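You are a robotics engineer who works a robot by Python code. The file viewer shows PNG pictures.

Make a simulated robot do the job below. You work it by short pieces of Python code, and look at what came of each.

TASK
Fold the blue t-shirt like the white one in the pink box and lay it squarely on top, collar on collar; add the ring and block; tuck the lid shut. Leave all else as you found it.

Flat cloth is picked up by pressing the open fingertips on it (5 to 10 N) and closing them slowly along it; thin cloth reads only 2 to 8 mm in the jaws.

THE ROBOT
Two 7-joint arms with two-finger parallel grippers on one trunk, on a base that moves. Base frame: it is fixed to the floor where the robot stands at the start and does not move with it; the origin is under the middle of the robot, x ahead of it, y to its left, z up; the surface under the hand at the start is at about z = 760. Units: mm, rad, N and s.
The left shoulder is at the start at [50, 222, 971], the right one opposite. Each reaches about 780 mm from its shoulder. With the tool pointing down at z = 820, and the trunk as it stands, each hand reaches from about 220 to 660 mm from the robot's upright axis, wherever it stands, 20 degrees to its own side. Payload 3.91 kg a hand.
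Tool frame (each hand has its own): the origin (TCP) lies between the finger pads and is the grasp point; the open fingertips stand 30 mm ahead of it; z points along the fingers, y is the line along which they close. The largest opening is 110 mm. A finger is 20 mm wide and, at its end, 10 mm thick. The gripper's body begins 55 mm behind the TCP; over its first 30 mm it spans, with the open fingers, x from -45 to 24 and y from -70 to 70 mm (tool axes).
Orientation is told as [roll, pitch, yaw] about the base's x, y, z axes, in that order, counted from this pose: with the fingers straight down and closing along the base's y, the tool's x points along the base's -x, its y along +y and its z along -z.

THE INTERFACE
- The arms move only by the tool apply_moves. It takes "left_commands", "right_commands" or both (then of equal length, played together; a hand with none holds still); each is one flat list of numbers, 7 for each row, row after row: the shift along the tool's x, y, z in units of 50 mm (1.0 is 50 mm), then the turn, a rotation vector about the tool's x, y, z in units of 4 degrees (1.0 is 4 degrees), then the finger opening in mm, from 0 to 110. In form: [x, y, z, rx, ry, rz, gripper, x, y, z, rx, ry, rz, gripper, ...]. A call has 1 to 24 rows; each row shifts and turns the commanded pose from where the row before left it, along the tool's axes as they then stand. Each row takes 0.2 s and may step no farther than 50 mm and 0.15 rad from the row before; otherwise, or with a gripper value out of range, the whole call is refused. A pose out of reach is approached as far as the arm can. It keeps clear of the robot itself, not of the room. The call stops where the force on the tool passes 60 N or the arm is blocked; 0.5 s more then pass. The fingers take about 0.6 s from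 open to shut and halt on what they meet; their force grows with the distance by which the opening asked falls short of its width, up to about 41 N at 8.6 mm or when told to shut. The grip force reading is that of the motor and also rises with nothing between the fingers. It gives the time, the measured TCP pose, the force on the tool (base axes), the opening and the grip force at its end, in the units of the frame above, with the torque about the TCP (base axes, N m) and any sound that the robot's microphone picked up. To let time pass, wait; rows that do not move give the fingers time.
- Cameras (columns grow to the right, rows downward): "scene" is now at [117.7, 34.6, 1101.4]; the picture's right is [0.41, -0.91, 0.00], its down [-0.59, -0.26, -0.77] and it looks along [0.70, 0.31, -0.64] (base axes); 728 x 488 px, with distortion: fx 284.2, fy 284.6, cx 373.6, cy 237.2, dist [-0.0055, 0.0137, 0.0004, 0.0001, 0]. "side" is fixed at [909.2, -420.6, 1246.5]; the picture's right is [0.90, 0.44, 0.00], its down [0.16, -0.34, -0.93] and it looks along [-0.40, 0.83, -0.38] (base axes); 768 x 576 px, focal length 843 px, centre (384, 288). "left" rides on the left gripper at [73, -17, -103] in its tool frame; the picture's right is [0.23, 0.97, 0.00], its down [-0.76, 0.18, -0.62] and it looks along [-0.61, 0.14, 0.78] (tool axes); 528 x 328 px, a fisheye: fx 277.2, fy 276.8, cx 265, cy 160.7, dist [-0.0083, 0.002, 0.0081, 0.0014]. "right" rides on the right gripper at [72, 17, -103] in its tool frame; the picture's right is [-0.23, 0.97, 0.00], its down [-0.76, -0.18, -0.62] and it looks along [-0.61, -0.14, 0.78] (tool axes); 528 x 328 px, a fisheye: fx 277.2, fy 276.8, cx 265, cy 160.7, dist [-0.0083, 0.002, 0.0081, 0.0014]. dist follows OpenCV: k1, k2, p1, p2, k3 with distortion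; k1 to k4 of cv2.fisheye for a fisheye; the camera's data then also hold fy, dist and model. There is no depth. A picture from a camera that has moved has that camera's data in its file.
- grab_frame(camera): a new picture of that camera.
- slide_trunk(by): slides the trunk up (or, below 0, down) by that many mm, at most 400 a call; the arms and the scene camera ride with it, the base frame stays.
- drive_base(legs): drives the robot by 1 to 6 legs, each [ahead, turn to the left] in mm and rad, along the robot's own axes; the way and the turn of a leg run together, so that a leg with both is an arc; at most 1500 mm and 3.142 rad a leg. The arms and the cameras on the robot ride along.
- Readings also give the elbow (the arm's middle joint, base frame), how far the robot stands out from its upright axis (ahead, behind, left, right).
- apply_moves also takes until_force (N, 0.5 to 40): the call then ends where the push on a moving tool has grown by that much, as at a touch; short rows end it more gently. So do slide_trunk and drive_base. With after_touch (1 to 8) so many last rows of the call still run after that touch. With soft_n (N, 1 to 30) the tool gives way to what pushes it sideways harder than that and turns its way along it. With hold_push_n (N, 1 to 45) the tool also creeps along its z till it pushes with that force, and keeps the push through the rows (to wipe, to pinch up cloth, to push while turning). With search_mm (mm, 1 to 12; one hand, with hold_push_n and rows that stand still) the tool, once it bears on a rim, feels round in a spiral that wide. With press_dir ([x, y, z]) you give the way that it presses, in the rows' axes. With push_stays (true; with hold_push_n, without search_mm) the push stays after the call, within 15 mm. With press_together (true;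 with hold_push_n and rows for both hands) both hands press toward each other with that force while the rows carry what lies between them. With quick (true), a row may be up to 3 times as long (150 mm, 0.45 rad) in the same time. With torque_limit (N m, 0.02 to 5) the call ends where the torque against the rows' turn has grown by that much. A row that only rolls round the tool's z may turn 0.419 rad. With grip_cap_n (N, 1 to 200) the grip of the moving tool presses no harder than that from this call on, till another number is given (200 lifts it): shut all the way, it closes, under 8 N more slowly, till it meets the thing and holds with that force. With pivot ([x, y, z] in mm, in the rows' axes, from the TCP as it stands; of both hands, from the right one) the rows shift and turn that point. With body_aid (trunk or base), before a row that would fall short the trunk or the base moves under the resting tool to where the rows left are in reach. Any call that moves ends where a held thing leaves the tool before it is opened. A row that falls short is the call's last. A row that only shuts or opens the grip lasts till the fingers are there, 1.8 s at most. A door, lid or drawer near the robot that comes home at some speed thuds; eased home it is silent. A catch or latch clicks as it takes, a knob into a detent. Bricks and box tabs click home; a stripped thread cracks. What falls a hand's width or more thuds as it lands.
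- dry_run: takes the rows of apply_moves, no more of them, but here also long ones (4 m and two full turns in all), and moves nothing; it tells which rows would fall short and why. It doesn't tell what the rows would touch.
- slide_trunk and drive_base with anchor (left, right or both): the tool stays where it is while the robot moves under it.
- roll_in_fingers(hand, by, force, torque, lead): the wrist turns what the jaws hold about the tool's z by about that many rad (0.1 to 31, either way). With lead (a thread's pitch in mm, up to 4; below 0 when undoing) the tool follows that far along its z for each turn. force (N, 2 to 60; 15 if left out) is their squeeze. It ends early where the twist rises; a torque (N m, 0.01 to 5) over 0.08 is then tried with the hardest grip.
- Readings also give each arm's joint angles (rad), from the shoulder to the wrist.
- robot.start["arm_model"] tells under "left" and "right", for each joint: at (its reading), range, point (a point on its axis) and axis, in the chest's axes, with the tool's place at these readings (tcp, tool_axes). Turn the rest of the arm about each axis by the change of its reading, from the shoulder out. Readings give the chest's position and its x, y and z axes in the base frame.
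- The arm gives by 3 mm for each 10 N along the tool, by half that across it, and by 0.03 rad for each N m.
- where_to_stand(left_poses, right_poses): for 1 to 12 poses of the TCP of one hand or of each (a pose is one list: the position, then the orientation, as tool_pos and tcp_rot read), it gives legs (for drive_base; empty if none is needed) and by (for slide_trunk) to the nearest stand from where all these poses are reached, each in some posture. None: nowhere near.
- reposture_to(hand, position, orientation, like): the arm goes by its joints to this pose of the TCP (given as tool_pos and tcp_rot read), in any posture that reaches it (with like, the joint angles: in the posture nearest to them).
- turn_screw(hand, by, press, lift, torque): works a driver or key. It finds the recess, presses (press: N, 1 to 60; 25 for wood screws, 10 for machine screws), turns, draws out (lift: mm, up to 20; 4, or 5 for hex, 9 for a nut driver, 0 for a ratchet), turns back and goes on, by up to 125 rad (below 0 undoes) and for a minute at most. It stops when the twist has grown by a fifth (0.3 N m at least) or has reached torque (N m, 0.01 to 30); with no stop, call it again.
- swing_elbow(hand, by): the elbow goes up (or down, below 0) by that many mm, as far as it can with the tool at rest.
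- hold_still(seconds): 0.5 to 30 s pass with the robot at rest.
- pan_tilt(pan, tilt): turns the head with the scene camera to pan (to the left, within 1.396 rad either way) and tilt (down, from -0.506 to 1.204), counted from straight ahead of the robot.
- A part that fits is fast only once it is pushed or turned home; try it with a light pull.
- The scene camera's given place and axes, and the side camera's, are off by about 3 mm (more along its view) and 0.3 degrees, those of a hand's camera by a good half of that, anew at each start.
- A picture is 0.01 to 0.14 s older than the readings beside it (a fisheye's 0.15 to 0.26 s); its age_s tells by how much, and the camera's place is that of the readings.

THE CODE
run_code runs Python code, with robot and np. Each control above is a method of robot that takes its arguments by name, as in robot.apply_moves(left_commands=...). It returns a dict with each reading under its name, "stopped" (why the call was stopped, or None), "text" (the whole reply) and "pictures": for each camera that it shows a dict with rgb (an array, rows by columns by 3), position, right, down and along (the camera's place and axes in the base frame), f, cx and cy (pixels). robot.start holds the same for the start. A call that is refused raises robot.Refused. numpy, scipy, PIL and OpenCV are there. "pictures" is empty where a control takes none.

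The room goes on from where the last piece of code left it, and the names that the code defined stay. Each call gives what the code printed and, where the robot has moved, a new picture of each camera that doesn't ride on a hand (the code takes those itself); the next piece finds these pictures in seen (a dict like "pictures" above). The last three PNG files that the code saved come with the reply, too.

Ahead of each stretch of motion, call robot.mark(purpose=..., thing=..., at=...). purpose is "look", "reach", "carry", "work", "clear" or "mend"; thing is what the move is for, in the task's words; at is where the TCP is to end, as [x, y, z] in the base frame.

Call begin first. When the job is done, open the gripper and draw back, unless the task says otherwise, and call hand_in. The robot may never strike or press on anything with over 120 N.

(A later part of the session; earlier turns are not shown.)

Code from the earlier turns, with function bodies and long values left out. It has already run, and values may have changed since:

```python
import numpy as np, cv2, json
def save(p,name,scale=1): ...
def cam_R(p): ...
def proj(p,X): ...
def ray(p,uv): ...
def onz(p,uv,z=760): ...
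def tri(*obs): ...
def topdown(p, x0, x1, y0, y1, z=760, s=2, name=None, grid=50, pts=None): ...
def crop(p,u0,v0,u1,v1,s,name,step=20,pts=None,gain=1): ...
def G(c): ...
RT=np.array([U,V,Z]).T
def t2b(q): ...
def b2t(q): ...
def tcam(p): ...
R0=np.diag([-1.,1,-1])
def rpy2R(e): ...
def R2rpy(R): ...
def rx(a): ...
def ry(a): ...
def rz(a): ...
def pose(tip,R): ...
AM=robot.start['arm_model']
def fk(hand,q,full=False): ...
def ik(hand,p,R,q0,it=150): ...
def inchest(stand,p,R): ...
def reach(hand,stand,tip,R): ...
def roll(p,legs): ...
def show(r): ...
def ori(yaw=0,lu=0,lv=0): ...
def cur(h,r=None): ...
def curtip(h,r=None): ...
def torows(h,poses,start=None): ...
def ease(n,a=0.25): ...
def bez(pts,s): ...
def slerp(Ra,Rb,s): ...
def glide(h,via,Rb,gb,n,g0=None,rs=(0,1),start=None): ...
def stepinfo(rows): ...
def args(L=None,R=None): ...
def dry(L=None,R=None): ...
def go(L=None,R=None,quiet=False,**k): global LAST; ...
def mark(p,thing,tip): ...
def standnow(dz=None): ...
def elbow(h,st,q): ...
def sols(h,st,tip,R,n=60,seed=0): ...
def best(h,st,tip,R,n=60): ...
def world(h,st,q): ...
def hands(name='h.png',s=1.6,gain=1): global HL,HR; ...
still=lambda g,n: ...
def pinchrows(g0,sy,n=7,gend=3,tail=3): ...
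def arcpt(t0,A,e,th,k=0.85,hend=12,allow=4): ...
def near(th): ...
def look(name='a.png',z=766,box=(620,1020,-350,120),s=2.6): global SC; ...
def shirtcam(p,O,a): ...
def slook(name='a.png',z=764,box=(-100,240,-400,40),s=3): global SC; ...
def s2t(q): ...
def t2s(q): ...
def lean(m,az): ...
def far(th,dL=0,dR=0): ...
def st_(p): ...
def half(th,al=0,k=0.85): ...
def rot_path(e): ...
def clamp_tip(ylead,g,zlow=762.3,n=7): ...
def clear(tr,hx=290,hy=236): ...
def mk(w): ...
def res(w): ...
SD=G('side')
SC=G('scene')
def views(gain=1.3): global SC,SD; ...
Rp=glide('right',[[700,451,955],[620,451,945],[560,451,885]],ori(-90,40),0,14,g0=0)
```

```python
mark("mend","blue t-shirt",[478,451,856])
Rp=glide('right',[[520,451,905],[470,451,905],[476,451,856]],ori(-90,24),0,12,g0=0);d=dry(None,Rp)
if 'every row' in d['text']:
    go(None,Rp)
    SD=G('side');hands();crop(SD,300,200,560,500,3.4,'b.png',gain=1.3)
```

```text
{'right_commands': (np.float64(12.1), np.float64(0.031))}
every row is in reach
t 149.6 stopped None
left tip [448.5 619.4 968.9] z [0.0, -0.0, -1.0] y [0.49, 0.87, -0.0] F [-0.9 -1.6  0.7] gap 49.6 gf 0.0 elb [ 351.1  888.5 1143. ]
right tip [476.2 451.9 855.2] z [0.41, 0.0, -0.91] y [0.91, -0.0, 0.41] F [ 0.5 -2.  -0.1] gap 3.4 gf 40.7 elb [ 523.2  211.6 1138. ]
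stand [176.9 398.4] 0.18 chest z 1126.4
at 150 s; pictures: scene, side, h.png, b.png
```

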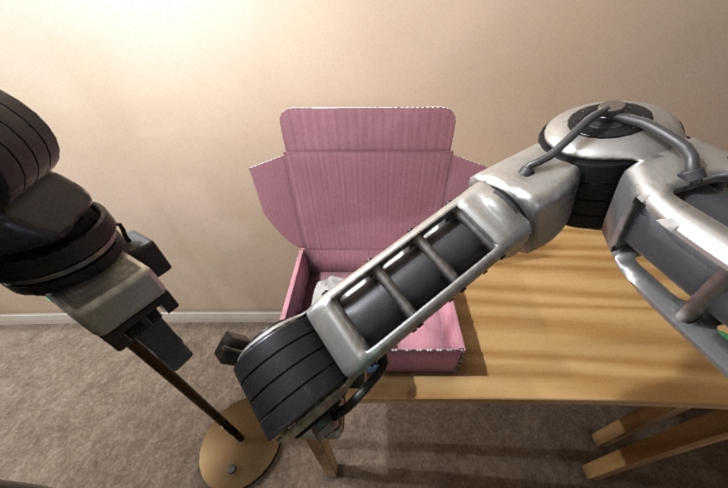

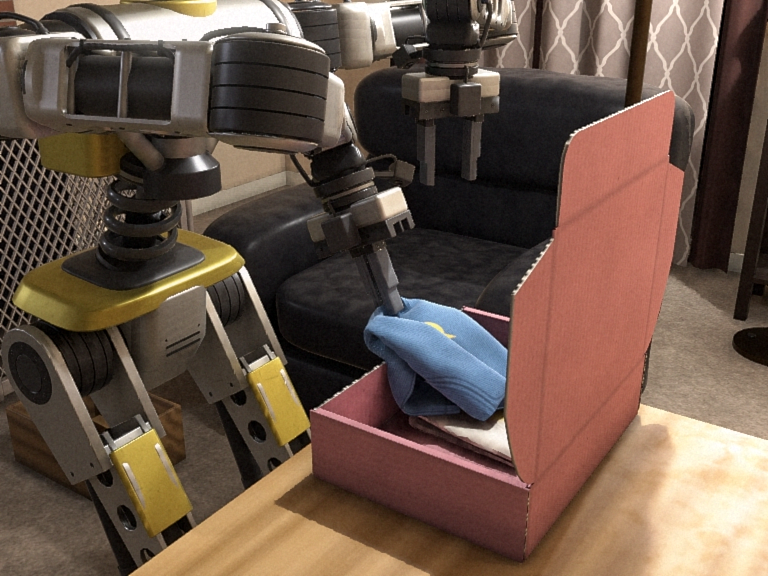

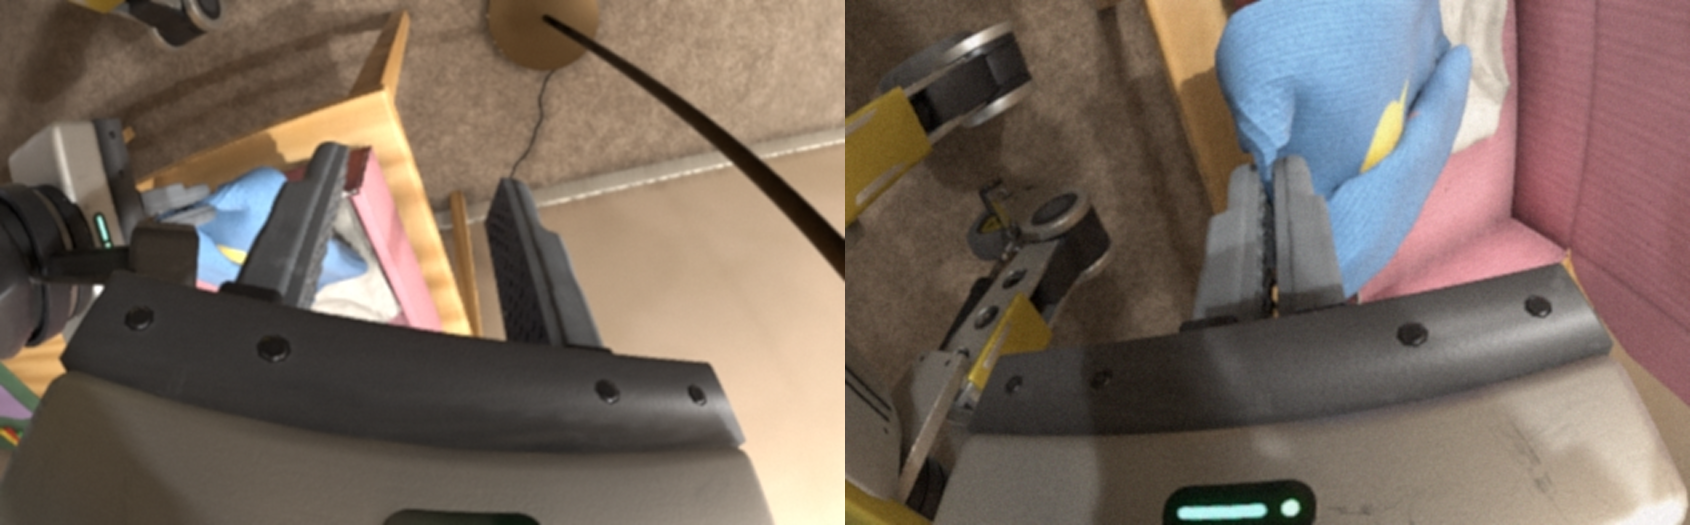

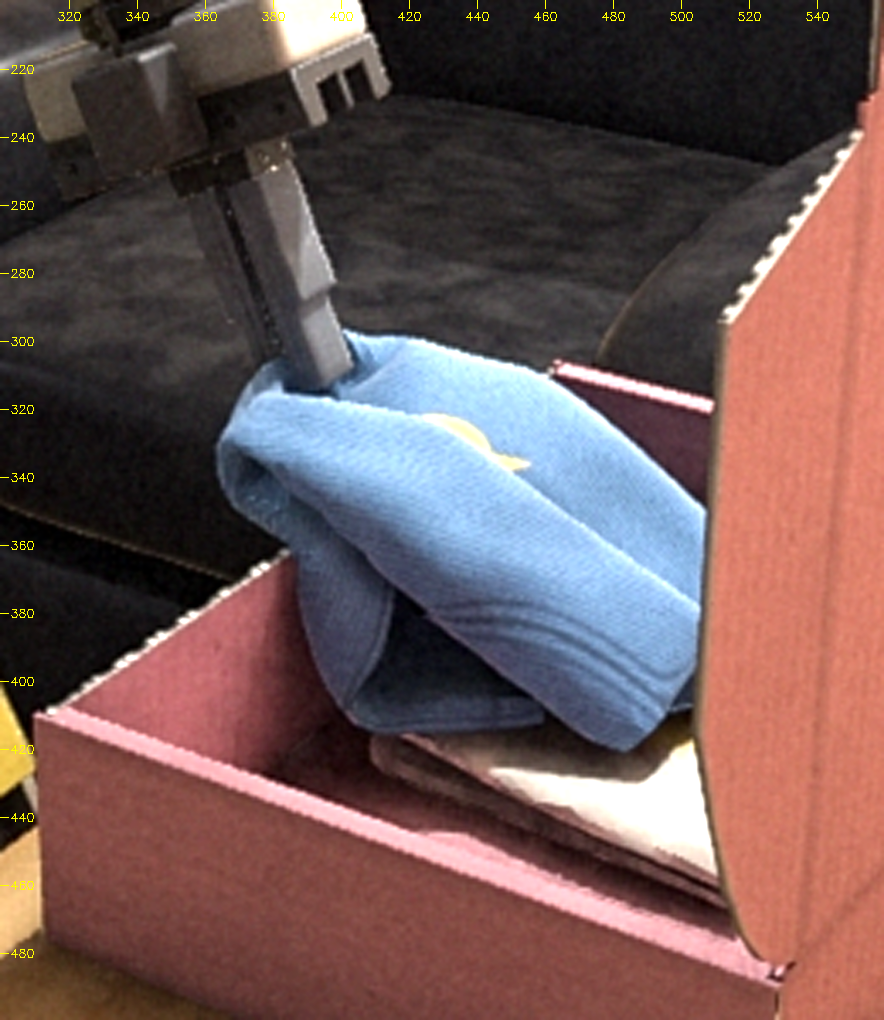

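```python
tR=curtip('right')
def ori3(yaw,phi,sp): return RT@ry(-phi)@rx(sp)@rz(yaw)@R0   # sp>0: fingers point to the left
a=glide('right',[tR+[-4,0,3]],ori(-90,24),30,4,g0=6)
b=glide('right',[tR+[-14,0,40],[500,340,930],[545,300,925]],ori3(-90,45,20),50,11,g0=30,start=st_(a[-1]))
d=dry(None,a+b)
if 'every row' in d['text']:
    go(None,a+b,quiet=True)
    LAST=robot.drive_base(legs=[[-120.0,0.0]]);show(LAST)
    SC=G('scene');SD=G('side');hands();crop(SD,300,200,560,500,3.4,'b.png',gain=1.3);crop(SC,270,190,470,340,5.5,'a.png')
```

```text
{'right_commands': (np.float64(24.1), np.float64(0.061))}
right hand would fall short: row 10, 11, 12, 13, 14 (row 10: joint 4 at its end (1 is at the shoulder); short by 8.0 mm and 0.017 rad; the last pose is in reach with the trunk moved by 100.0 mm; with body_aid the robot looks for a place from which the rows are in reach)
at 150 s; pictures: scene, side
```

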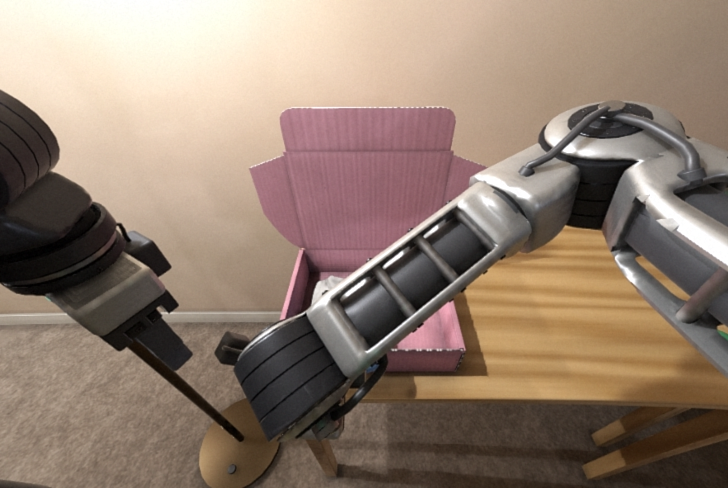

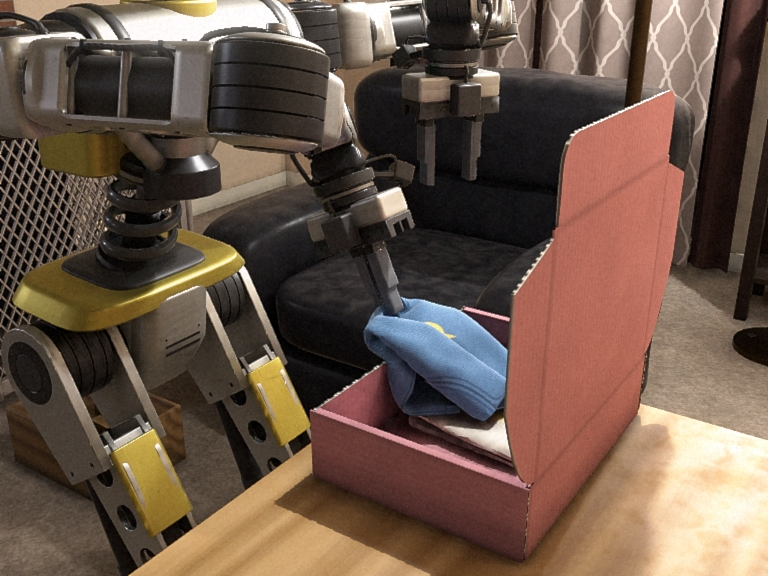

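```python
b=glide('right',[tR+[-14,0,25],[500,425,915]],ori3(-90,26,5),50,6,g0=30,start=st_(a[-1]))
go(None,a+b,quiet=True)
LAST=robot.drive_base(legs=[[-120.0,0.0]])
Rp=glide('right',[[425,355,895]],ori3(-90,55,20),50,9);d=dry(None,Rp)
if 'every row' in d['text']: go(None,Rp)
SC=G('scene');SD=G('side');hands();crop(SD,300,200,560,500,3.4,'b.png',gain=1.3);crop(SC,270,170,470,320,5.5,'a.png')
```

```text
{'right_commands': (np.float64(13.4), np.float64(0.085))}
right hand would fall short: row 7, 8 (row 7: joint 4 at its end (1 is at the shoulder); short by 7.0 mm and 0.035 rad; the last pose is in reach with the trunk moved by 50.0 mm; with body_aid the robot looks for a place from which the rows are in reach)
at 154 s; pictures: scene, side, h.png, b.png, a.png
```

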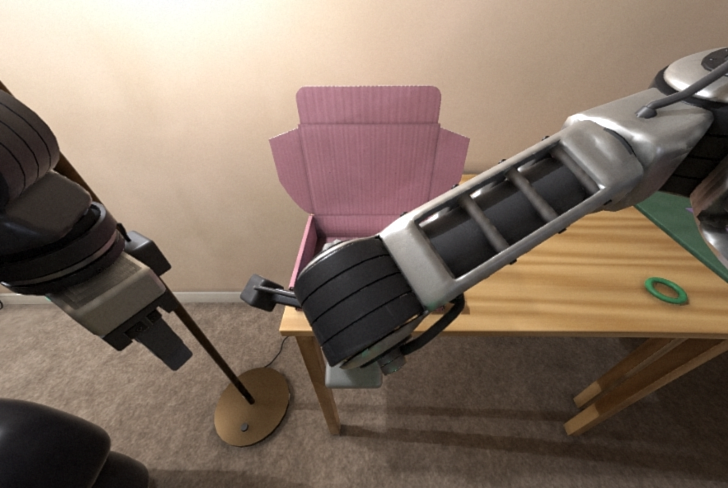

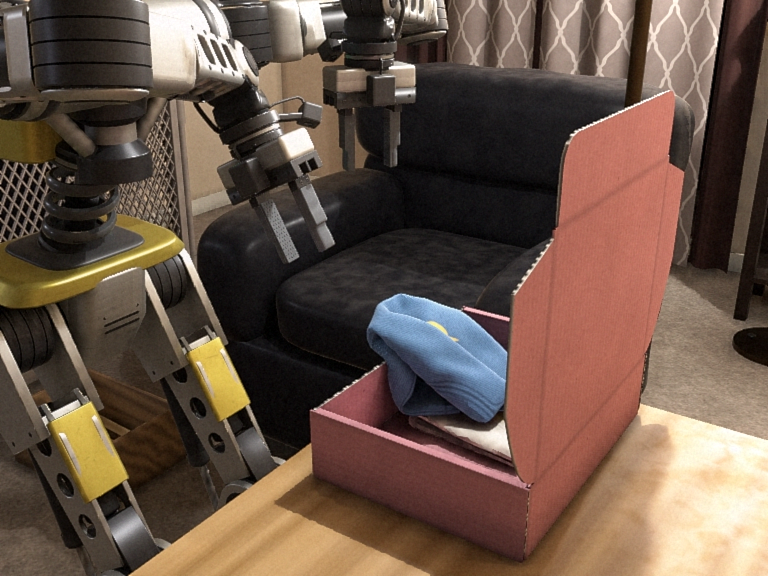

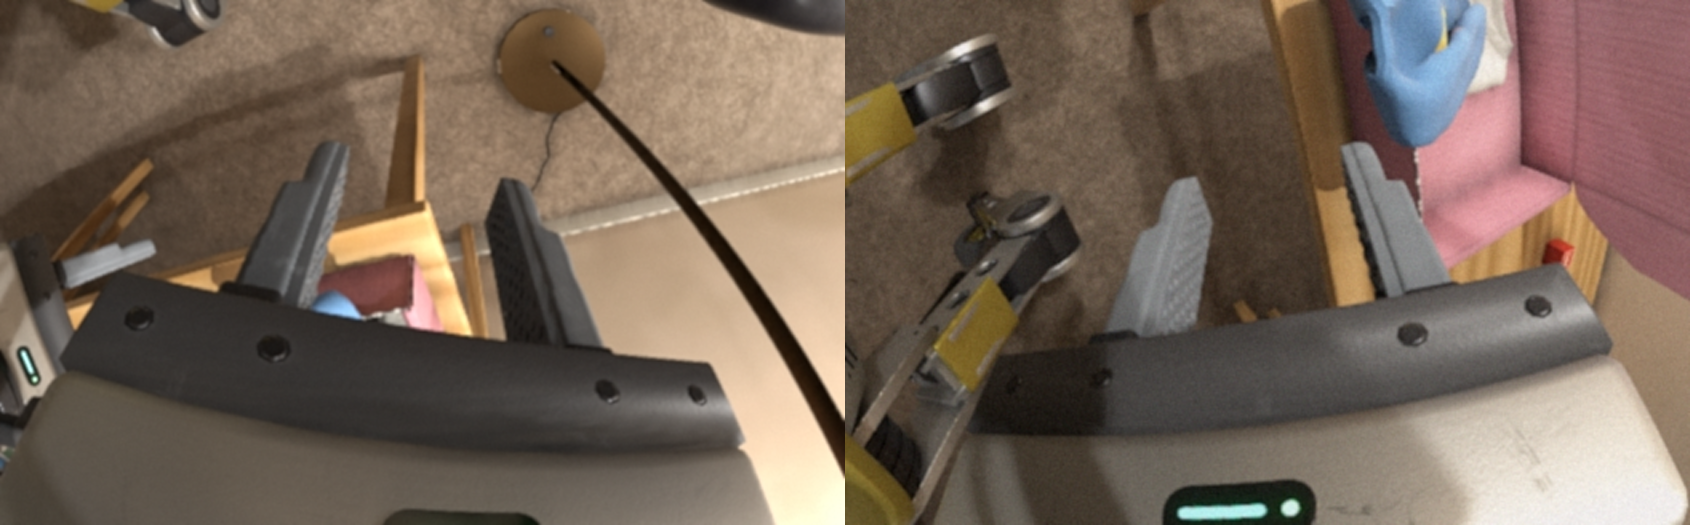

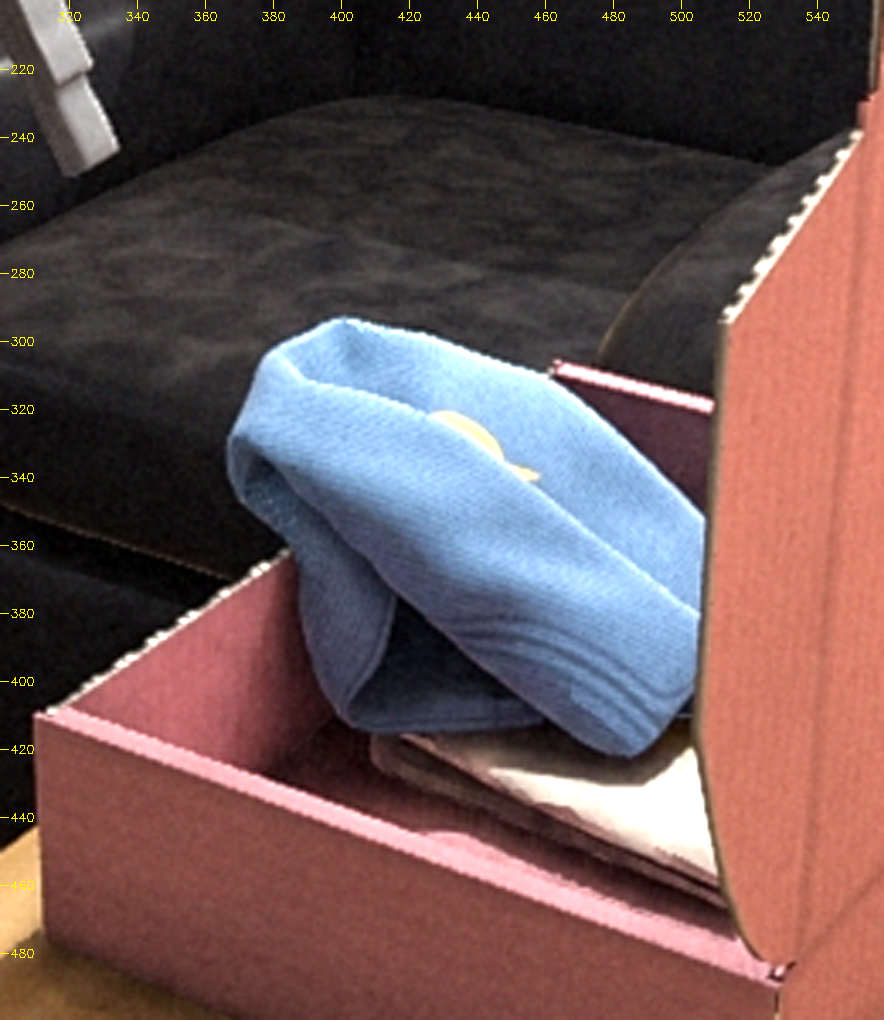

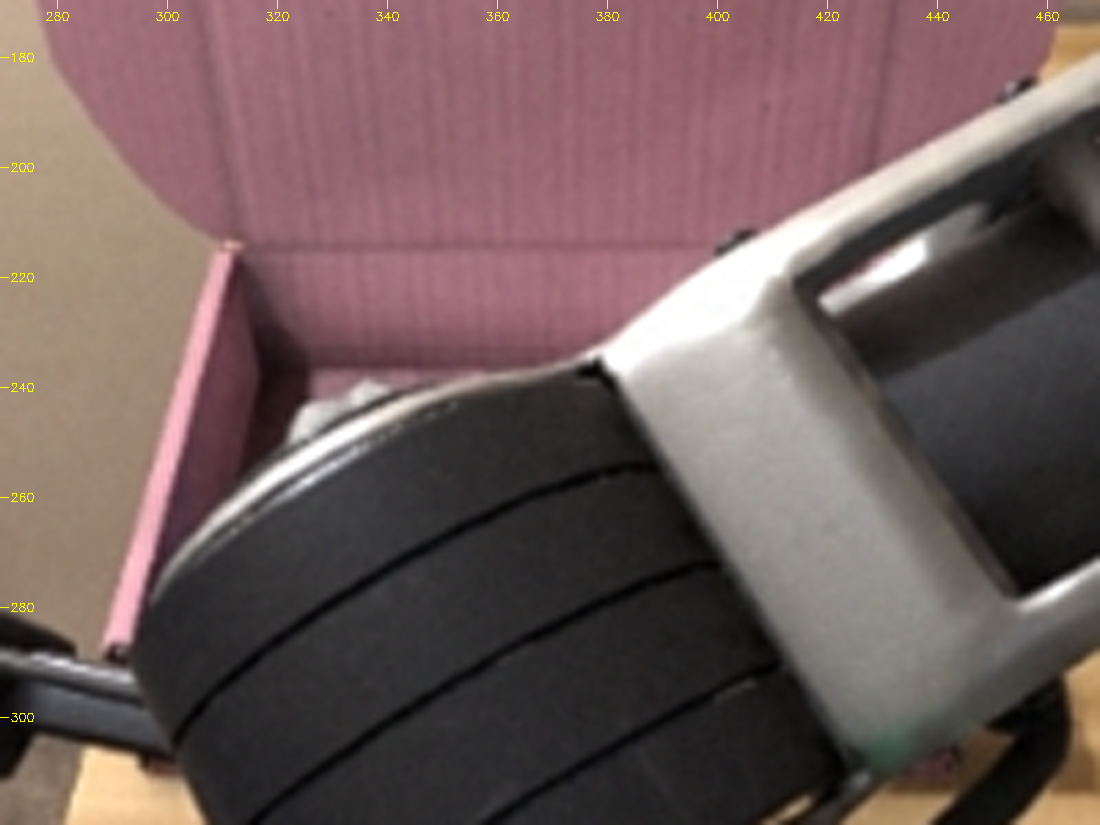

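```python
print('R corner',tri((tcam(SD),(371,337)),(tcam(HR),(352,86))))
print('centre',tri((tcam(SD),(382,303)),(tcam(HR),(328,22))))
mark("mend","blue t-shirt",[452,380,868])
LAST=robot.slide_trunk(by=55)
tL=curtip('left')
Lp=glide('left',[[420,580,960],[450,520,872]],ori3(-90,52,-18),45,16)
Rp=glide('right',[[440,385,930],[450,378,872]],ori3(-90,52,18),45,16)
d=dry(Lp,Rp)
if 'every row' in d['text']: go(Lp,Rp)
SC=G('scene');SD=G('side');hands();crop(SD,300,200,560,500,3.4,'b.png',gain=1.3);crop(SC,270,200,470,350,5.5,'a.png')
```

```text
R corner (array([489.4, 390.5, 855.4]), [3.0, 3.0])
centre (array([462.1, 454.6, 867.2]), [5.3, 5.3])
{'left_commands': (np.float64(18.5), np.float64(0.125)), 'right_commands': (np.float64(11.8), np.float64(0.043))}
left hand would fall short: row 5, 6, 7, 8, 9, 10, 11, 12, 13, 14, 15 (row 5: joint 4 at its end (1 is at the shoulder); short by 17.0 mm and 0.122 rad; another posture of the arm reaches the last pose; with body_aid the robot looks for a place from which the rows are in reach)
right hand would fall short: row 13, 14, 15 (row 13: joint 5 at its end (1 is at the shoulder); short by 6.0 mm and 0.017 rad; another posture of the arm reaches the last pose; with body_aid the robot looks for a place from which the rows are in reach)
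at 155 s; pictures: scene, side, h.png, b.png, a.png
```

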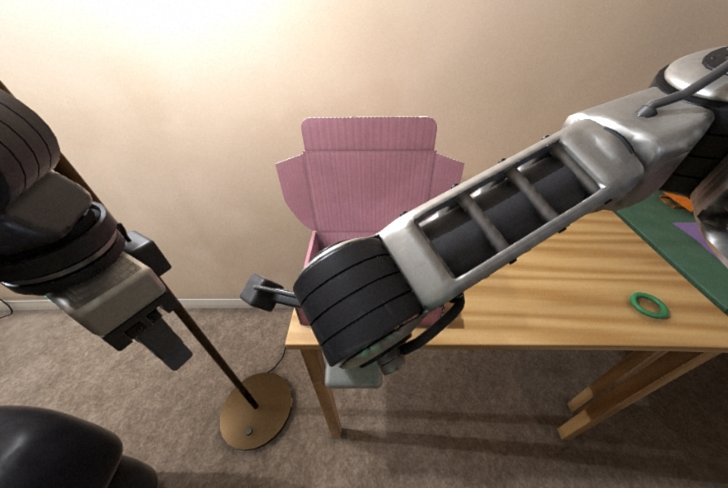

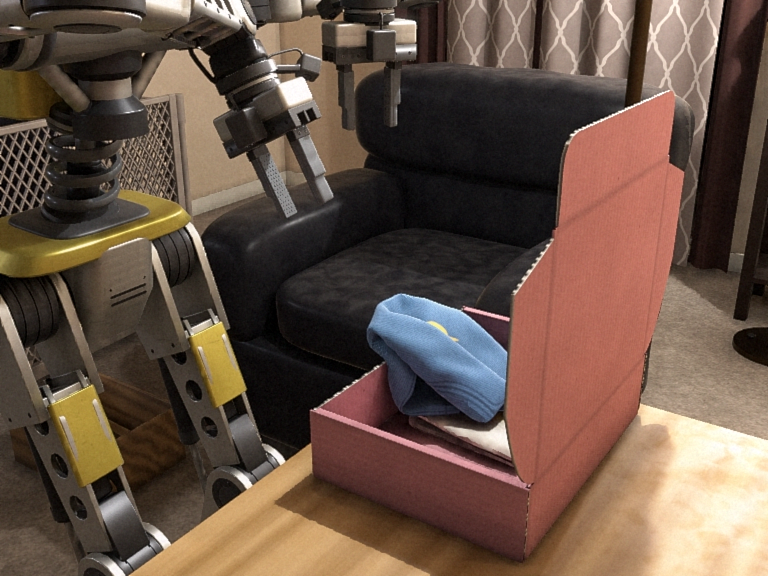

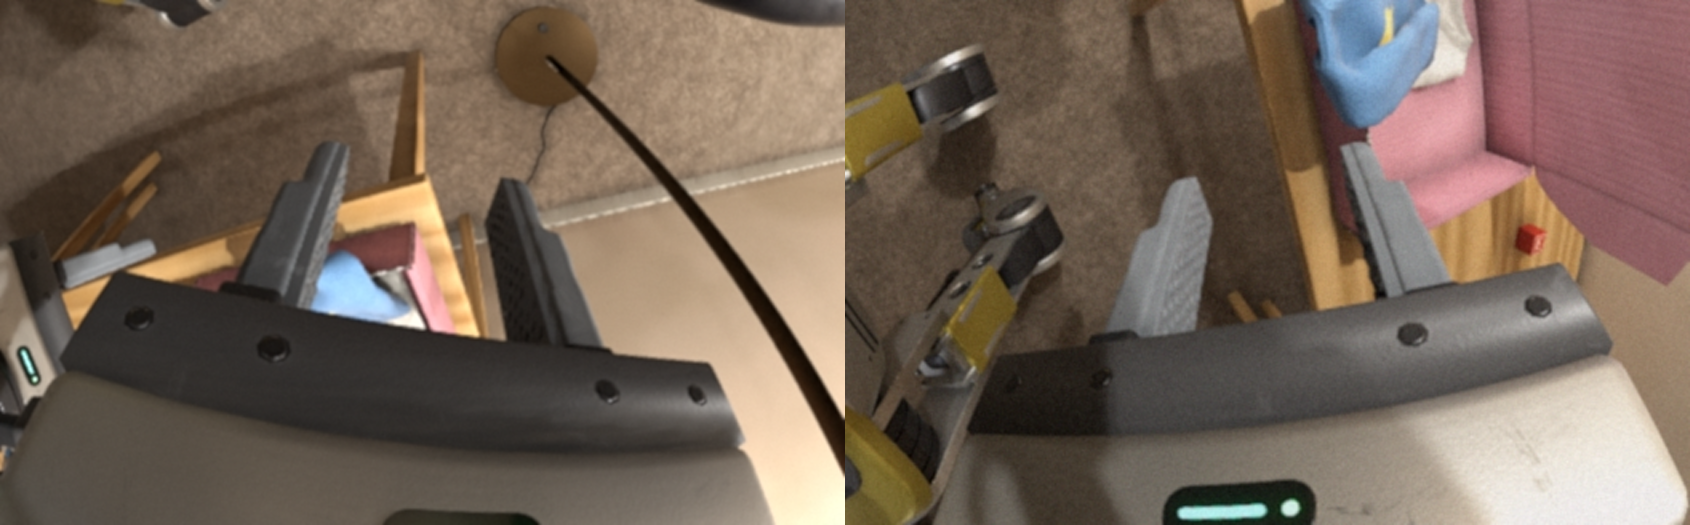

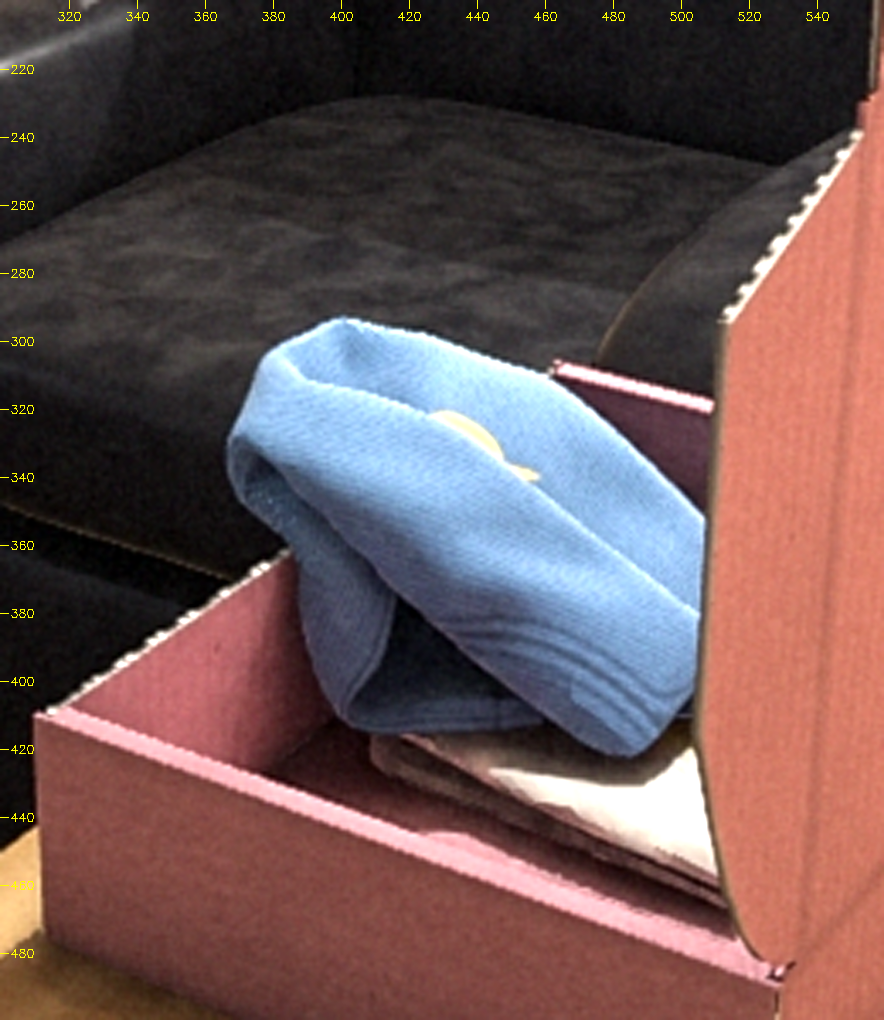

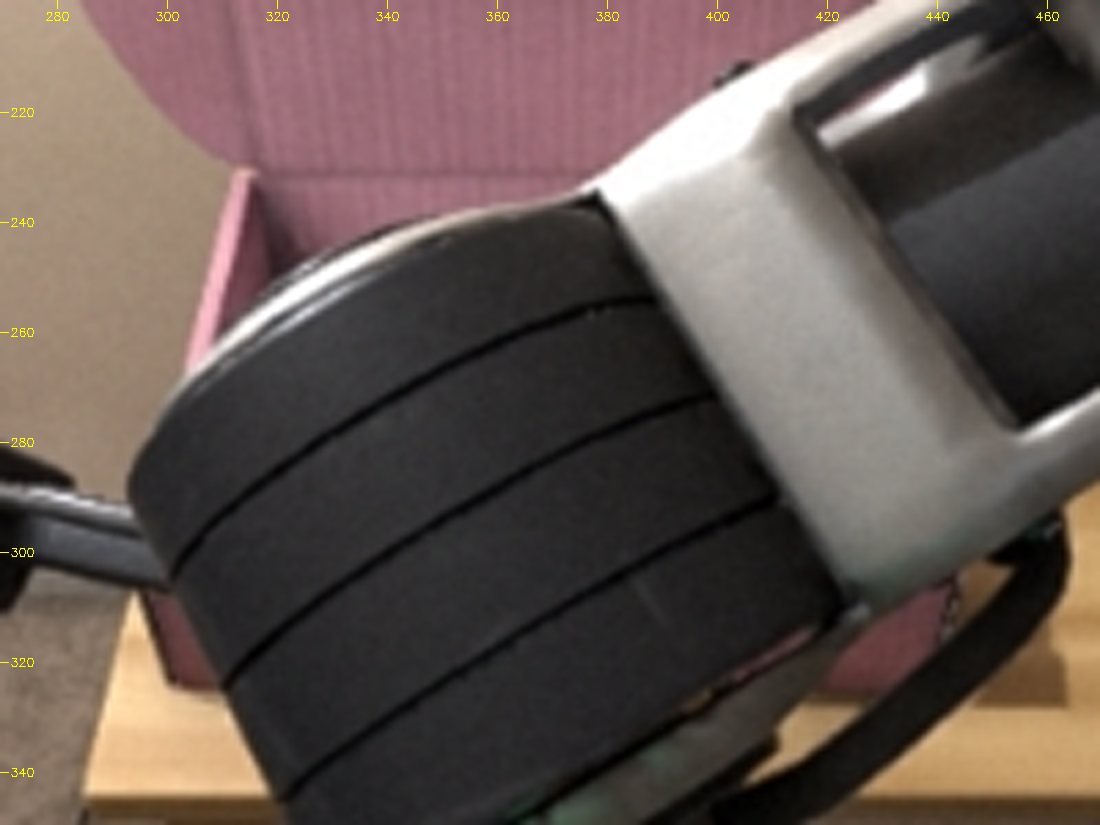

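```python
st=standnow();print(st,LAST['left_joint angles'],LAST['right_joint angles'])
def follow(h,st,q,poses,sub=6):
    rg=np.array(AM[h]['range']);mid=rg.mean(1);hw=(rg[:,1]-rg[:,0])/2;out=[]
    prev=poses[0]
    for P_ in poses:
        for s in np.linspace(0,1,sub+1)[1:]:
            tip=np.array(prev[0])*(1-s)+np.array(P_[0])*s;R=slerp(prev[1],P_[1],s)
            pc,Rc=inchest(st,t2b(tip)-30*R[:,2],R)
            for k in range(3):
                q,e,a=ik(h,pc,Rc,q,40)
                T,A,pts,axs=fk(h,q,True);J=np.vstack([np.cross(axs,T-pts).T/300,axs.T]);N=np.linalg.svd(J)[2][-1]
                g=-(((q-mid)/hw)**7)/hw;g[3]=0
                q=q+N*np.clip(N@g*1.5,-.05,.05)
            q,e,a=ik(h,pc,Rc,q,40)
        out.append((np.round(q,2).tolist(),round(e,1),round(a,1),np.round(elbow(h,st,q)).tolist()));prev=P_
    return out
def seq(h,yaw,sp=18):
    v=400 if h=='right' else 500;s=sp if h=='right' else -sp;o=-20 if h=='right' else 20
    return [([450,v+o,872],ori3(yaw,52,s)),([497,v,850],ori3(yaw,52,s)),([570,v,960],ori3(yaw,38,s)),([715,v,965],ori3(yaw,35,s)),([560,v,800],ori3(yaw,30,s))]
for h in('right','left'):
  for yaw in(-90,90):
    S=sols(h,st,*seq(h,yaw)[0],n=40);seen_=set()
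    for m,q in S:
        k=(q[1]>1.571,q[5]>0)
        el=elbow(h,st,q)
        if k in seen_ or abs(el[1]-398)<330: continue
        seen_.add(k);print(h,yaw,k)
        for o in follow(h,st,q,seq(h,yaw)):print('    ',o)
```

```text
(np.float64(56.539622021875516), np.float64(395.1981289702969), np.float64(0.6358866476815558), np.float64(209.0999999999999)) [1.67, 1.19, -1.384, 2.466, 1.813, -1.71, 0.778] [1.738, 0.155, -1.738, 2.234, -1.96, 1.511, 0.538]
right -90 (np.False_, np.False_)
     ([1.4, 0.43, -2.18, 2.26, 0.01, -1.38, -2.55], np.float64(0.2), np.float64(0.0), [382.0, 68.0, 1122.0])
     ([1.4, 0.36, -2.17, 2.04, 0.05, -1.22, -2.55], np.float64(0.1), np.float64(0.0), [388.0, 87.0, 1121.0])
     ([2.01, 0.29, -2.27, 1.9, 0.89, -0.68, -2.74], np.float64(0.1), np.float64(0.0), [377.0, 105.0, 1292.0])
     ([1.98, 0.06, -2.52, 1.37, 1.22, -0.28, -2.95], np.float64(23.4), np.float64(6.9), [388.0, 170.0, 1285.0])
     ([1.6, 0.22, -2.32, 1.63, 0.68, -0.58, -2.69], np.float64(0.0), np.float64(0.0), [403.0, 126.0, 1177.0])
right 90 (np.False_, np.False_)
     ([0.96, 0.59, -1.74, 2.26, -0.09, -1.36, 0.15], np.float64(0.2), np.float64(0.0), [319.0, 27.0, 1029.0])
     ([0.81, 0.52, -1.54, 2.04, -0.08, -1.21, -0.02], np.float64(0.1), np.float64(0.0), [305.0, 45.0, 996.0])
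     ([1.17, 0.47, -1.3, 1.9, 0.7, -1.29, -0.29], np.float64(0.0), np.float64(0.0), [364.0, 57.0, 1079.0])
     ([1.32, 0.24, -1.28, 1.15, 1.0, -1.04, -0.74], np.float64(0.1), np.float64(0.0), [395.0, 125.0, 1113.0])
     ([0.94, 0.43, -1.42, 1.63, 0.59, -1.01, -0.32], np.float64(0.0), np.float64(0.0), [337.0, 71.0, 1018.0])
left -90 (np.False_, np.False_)
     ([0.31, 0.96, -1.05, 2.37, -0.06, -1.0, -0.3], np.float64(0.0), np.float64(0.0), [168.0, 852.0, 1007.0])
     ([0.4, 0.81, -1.06, 2.17, -0.0, -0.95, -0.37], np.float64(0.1), np.float64(0.0), [195.0, 822.0, 983.0])
     ([0.92, 0.73, -0.99, 2.02, 0.78, -1.26, -0.59], np.float64(0.0), np.float64(0.0), [295.0, 805.0, 1048.0])
     ([1.19, 0.44, -1.06, 1.27, 1.02, -1.11, -0.97], np.float64(0.0), np.float64(0.0), [363.0, 732.0, 1086.0])
     ([0.77, 0.68, -1.19, 1.75, 0.69, -0.96, -0.61], np.float64(0.0), np.float64(0.0), [276.0, 792.0, 1010.0])
left 90 (np.False_, np.False_)
     ([-0.07, 0.72, -0.61, 2.37, 0.04, -1.0, 2.42], np.float64(0.0), np.float64(0.0), [103.0, 806.0, 949.0])
     ([-0.1, 0.34, -0.42, 2.17, 0.13, -0.99, 1.99], np.float64(0.1), np.float64(0.0), [94.0, 709.0, 897.0])
     ([0.52, 0.31, -0.42, 2.02, 0.5, -1.6, 2.1], np.float64(0.0), np.float64(0.0), [262.0, 702.0, 942.0])
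     ([0.97, 0.25, -0.58, 1.27, 0.69, -1.33, 1.96], np.float64(0.0), np.float64(0.0), [353.0, 683.0, 1029.0])
     ([0.37, 0.4, -0.59, 1.75, 0.52, -1.22, 2.11], np.float64(0.1), np.float64(0.0), [219.0, 724.0, 926.0])
at 155 s; pictures: none, as the robot has not moved
```

```python
def simjoint(h,q0,q1,n=10):
    for s in np.linspace(0,1,n+1):
        t,A,pts=world(h,st,q0+(q1-q0)*s);print('  ',round(s,2),'tip',np.round(t),'z',np.round(A[:,2],2).tolist(),'cam',np.round(t+A@[80,0,-133]),'elb',np.round(pts[3]),'wr',np.round(pts[5]))
q0=np.array(LAST['right_joint angles']);print(curtip('left'),curtip('right'))
for tip,R,like in [([455,330,905],ori3(90,52,18),[1.1,0.8,-1.74,2.3,-0.09,-1.3,0.15]),([480,200,930],ori3(90,45,10),[1.1,1.1,-1.6,2.3,-0.0,-1.2,0.15])]:
    pc,Rc=inchest(st,t2b(tip)-30*R[:,2],R);q1,e,a=ik('right',pc,Rc,like);print(np.round(q1,2).tolist(),e);simjoint('right',q0,q1,8)
```

```text
[ 328.8  618.8 1023.1] [380.5 424.2 969.7]
[1.08, 0.8, -1.76, 2.4, -0.01, -1.29, 0.14] 0.02745300419154465
   0.0 tip [380. 426. 969.] z [0.43, 0.09, -0.9] cam [ 319.  494. 1095.] elb [ 403.  150. 1227.] wr [ 285.  407. 1167.]
   0.12 tip [293. 448. 941.] z [-0.01, 0.26, -0.97] cam [ 295.  490. 1090.] elb [ 403.  126. 1202.] wr [ 296.  390. 1153.]
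   0.25 tip [222. 479. 963.] z [-0.37, 0.48, -0.79] cam [ 289.  485. 1103.] elb [ 399.  103. 1178.] wr [ 304.  373. 1138.]
   0.38 tip [ 197.  513. 1017.] z [-0.51, 0.72, -0.47] cam [ 308.  473. 1117.] elb [ 391.   80. 1154.] wr [ 309.  355. 1121.]
   0.5 tip [ 229.  537. 1069.] z [-0.38, 0.91, -0.16] cam [ 346.  449. 1117.] elb [ 379.   57. 1133.] wr [ 312.  336. 1103.]
   0.62 tip [ 303.  538. 1088.] z [-0.03, 1.0, 0.02] cam [ 387.  407. 1093.] elb [ 365.   36. 1113.] wr [ 311.  318. 1085.]
   0.75 tip [ 389.  503. 1059.] z [0.37, 0.93, -0.04] cam [ 412.  350. 1051.] elb [ 347.   15. 1096.] wr [ 307.  299. 1067.]
   0.88 tip [448. 431. 989.] z [0.68, 0.68, -0.28] cam [ 408.  282. 1003.] elb [ 327.   -5. 1083.] wr [ 300.  281. 1050.]
   1.0 tip [455. 330. 905.] z [0.75, 0.31, -0.59] cam [375. 213. 968.] elb [ 305.  -24. 1072.] wr [ 290.  262. 1034.]
[1.2, 1.24, -1.63, 2.44, 0.41, -1.05, -0.12] 0.019540317670471527
   0.0 tip [380. 426. 969.] z [0.43, 0.09, -0.9] cam [ 319.  494. 1095.] elb [ 403.  150. 1227.] wr [ 285.  407. 1167.]
   0.12 tip [304. 432. 948.] z [-0.01, 0.24, -0.97] cam [ 308.  478. 1096.] elb [ 399.  110. 1207.] wr [ 306.  380. 1162.]
   0.25 tip [246. 455. 975.] z [-0.35, 0.47, -0.81] cam [ 314.  462. 1115.] elb [ 389.   71. 1187.] wr [ 324.  351. 1153.]
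   0.38 tip [ 236.  482. 1032.] z [-0.46, 0.74, -0.5] cam [ 344.  437. 1135.] elb [ 373.   35. 1169.] wr [ 336.  320. 1142.]
   0.5 tip [ 284.  495. 1086.] z [-0.27, 0.94, -0.2] cam [ 390.  396. 1140.] elb [ 350.    0. 1154.] wr [ 344.  288. 1130.]
   0.62 tip [ 370.  474. 1105.] z [0.1, 0.99, -0.05] cam [ 435.  334. 1122.] elb [ 323.  -31. 1143.] wr [ 347.  255. 1117.]
   0.75 tip [ 456.  411. 1076.] z [0.5, 0.85, -0.13] cam [ 456.  256. 1084.] elb [ 291.  -59. 1136.] wr [ 345.  223. 1104.]
   0.88 tip [ 501.  313. 1008.] z [0.74, 0.55, -0.38] cam [ 443.  173. 1042.] elb [ 256.  -82. 1134.] wr [ 338.  192. 1093.]
   1.0 tip [480. 200. 930.] z [0.7, 0.17, -0.7] cam [ 397.   98. 1013.] elb [ 219. -100. 1138.] wr [ 327.  162. 1083.]
at 155 s; pictures: none, as the robot has not moved
```

```python
tip=[480,220,925];R=ori3(90,46,12)
pc,Rc=inchest(st,t2b(tip)-30*R[:,2],R);q1,e,a=ik('right',pc,Rc,[1.2,1.2,-1.63,2.4,0.4,-1.05,-0.12]);print(np.round(q1,2).tolist(),e)
pp=pose(tip,R)
LAST=robot.reposture_to(hand='right',position=pp[:3],orientation=pp[3:],like=[float(x) for x in q1]);show(LAST);print(LAST['right_joint angles'])
Lp=glide('left',[[470,590,990],[460,540,900],[450,523,872]],ori3(-90,50,-18),45,16,rs=(0.15,1))
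Rp=glide('right',[[450,320,900],[450,377,872]],ori3(90,50,18),45,16)
d=dry(Lp,Rp)
SC=G('scene');crop(SC,270,200,470,350,5.5,'a.png')
```

```text
[1.17, 1.19, -1.64, 2.43, 0.35, -1.05, -0.08] 0.007021624608433674
t 158.9 stopped None
left tip [ 328.6  618.8 1023.7] z [0.0, -0.0, -1.0] y [0.49, 0.87, -0.0] F [-1.4  0.7  1.9] gap 49.6 gf 0.1 elb [ 230.9  887.5 1197.9]
right tip [479.2 219.8 925. ] z [0.7, 0.21, -0.68] y [-0.7, 0.0, -0.72] F [-1.6 -0.8 -0.2] gap 48.6 gf 0.0 elb [ 232.6  -93.3 1132. ]
stand [ 53.9 389.5] 0.64 chest z 1180.9
[1.206, 1.178, -1.669, 2.431, 0.344, -1.052, -0.066]
{'left_commands': (np.float64(20.9), np.float64(0.145)), 'right_commands': (np.float64(13.9), np.float64(0.011))}
every row is in reach
at 159 s; pictures: scene, side, a.png
```

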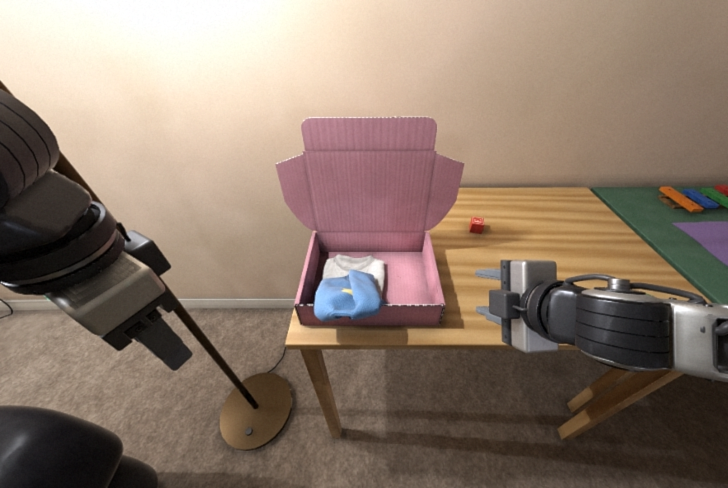

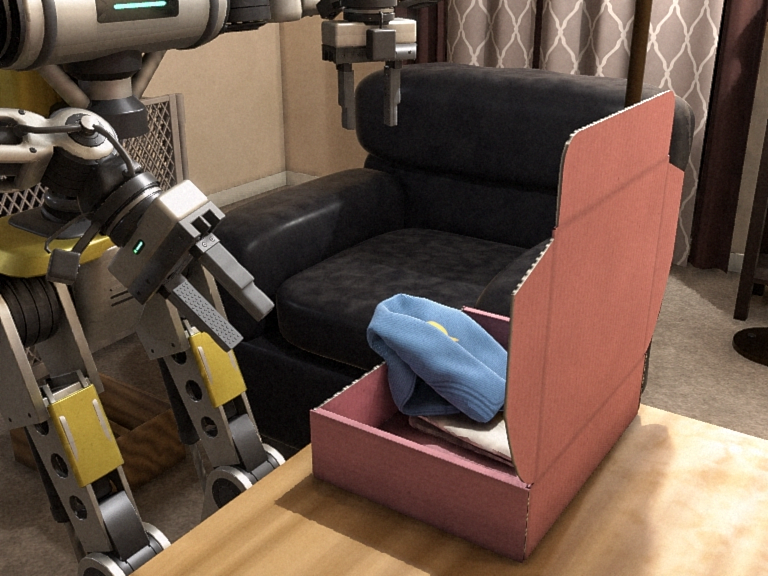

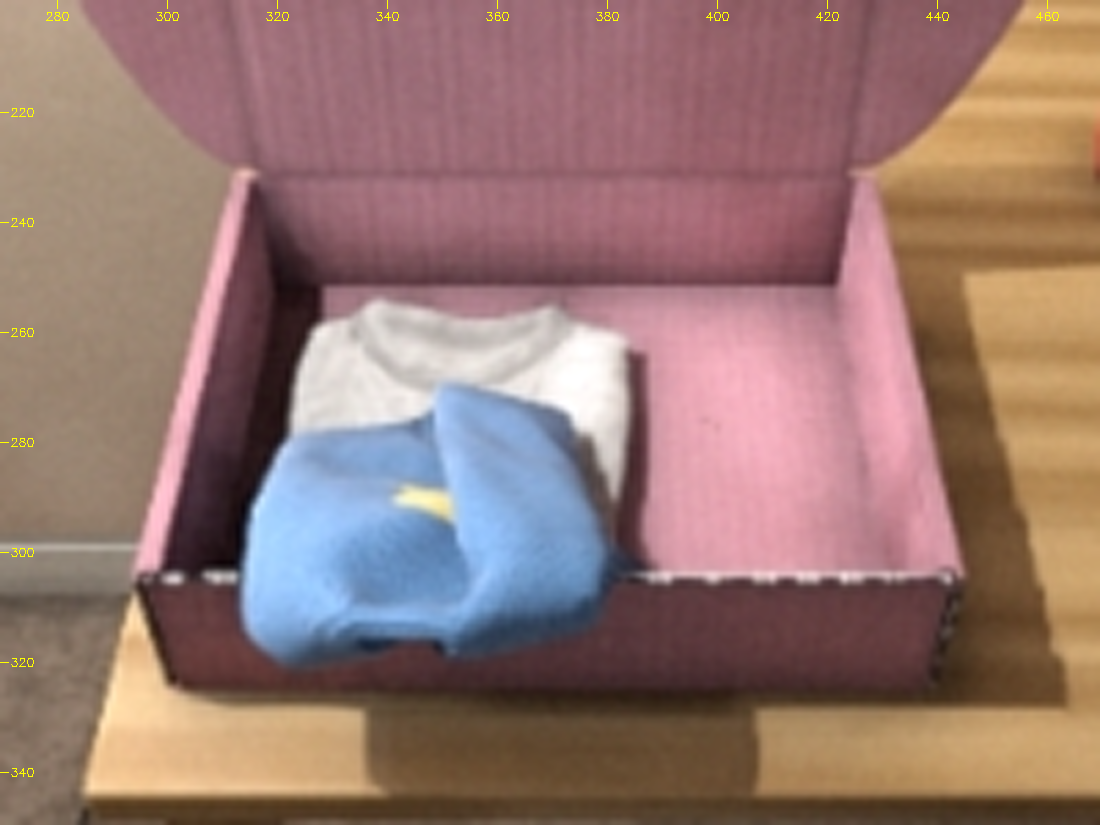

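```python
PSb=SC
topdown(tcam(SC),440,760,230,580,z=852,s=3,grid=20,name='c.png')
Lp=glide('left',[[470,590,990],[455,535,900],[445,515,876]],ori3(-90,50,-18),48,17,rs=(0.12,1))
Rp=glide('right',[[450,320,900],[447,382,878]],ori3(90,50,18),48,17)
d=dry(Lp,Rp)
if 'every row' in d['text']: go(Lp,Rp)
SC=G('scene');SD=G('side');hands();crop(SD,300,200,560,500,3.4,'b.png',gain=1.3)
```

```text
{'left_commands': (np.float64(19.4), np.float64(0.132)), 'right_commands': (np.float64(13.3), np.float64(0.01))}
every row is in reach
t 162.5 stopped None
left tip [445.6 514.9 876.2] z [0.73, -0.31, -0.61] y [0.64, 0.0, 0.77] F [-2.   0.9 -0.8] gap 49.6 gf 0.0 elb [ 261.8  856.8 1096. ]
right tip [447.4 382.  877.9] z [0.73, 0.31, -0.61] y [-0.64, -0.0, -0.76] F [-2.8 -3.8  1.7] gap 48.6 gf 0.1 elb [ 322.4   28.5 1033. ]
stand [ 52.9 397.4] 0.29 chest z 1181.8
at 163 s; pictures: scene, side, c.png, h.png, b.png
```

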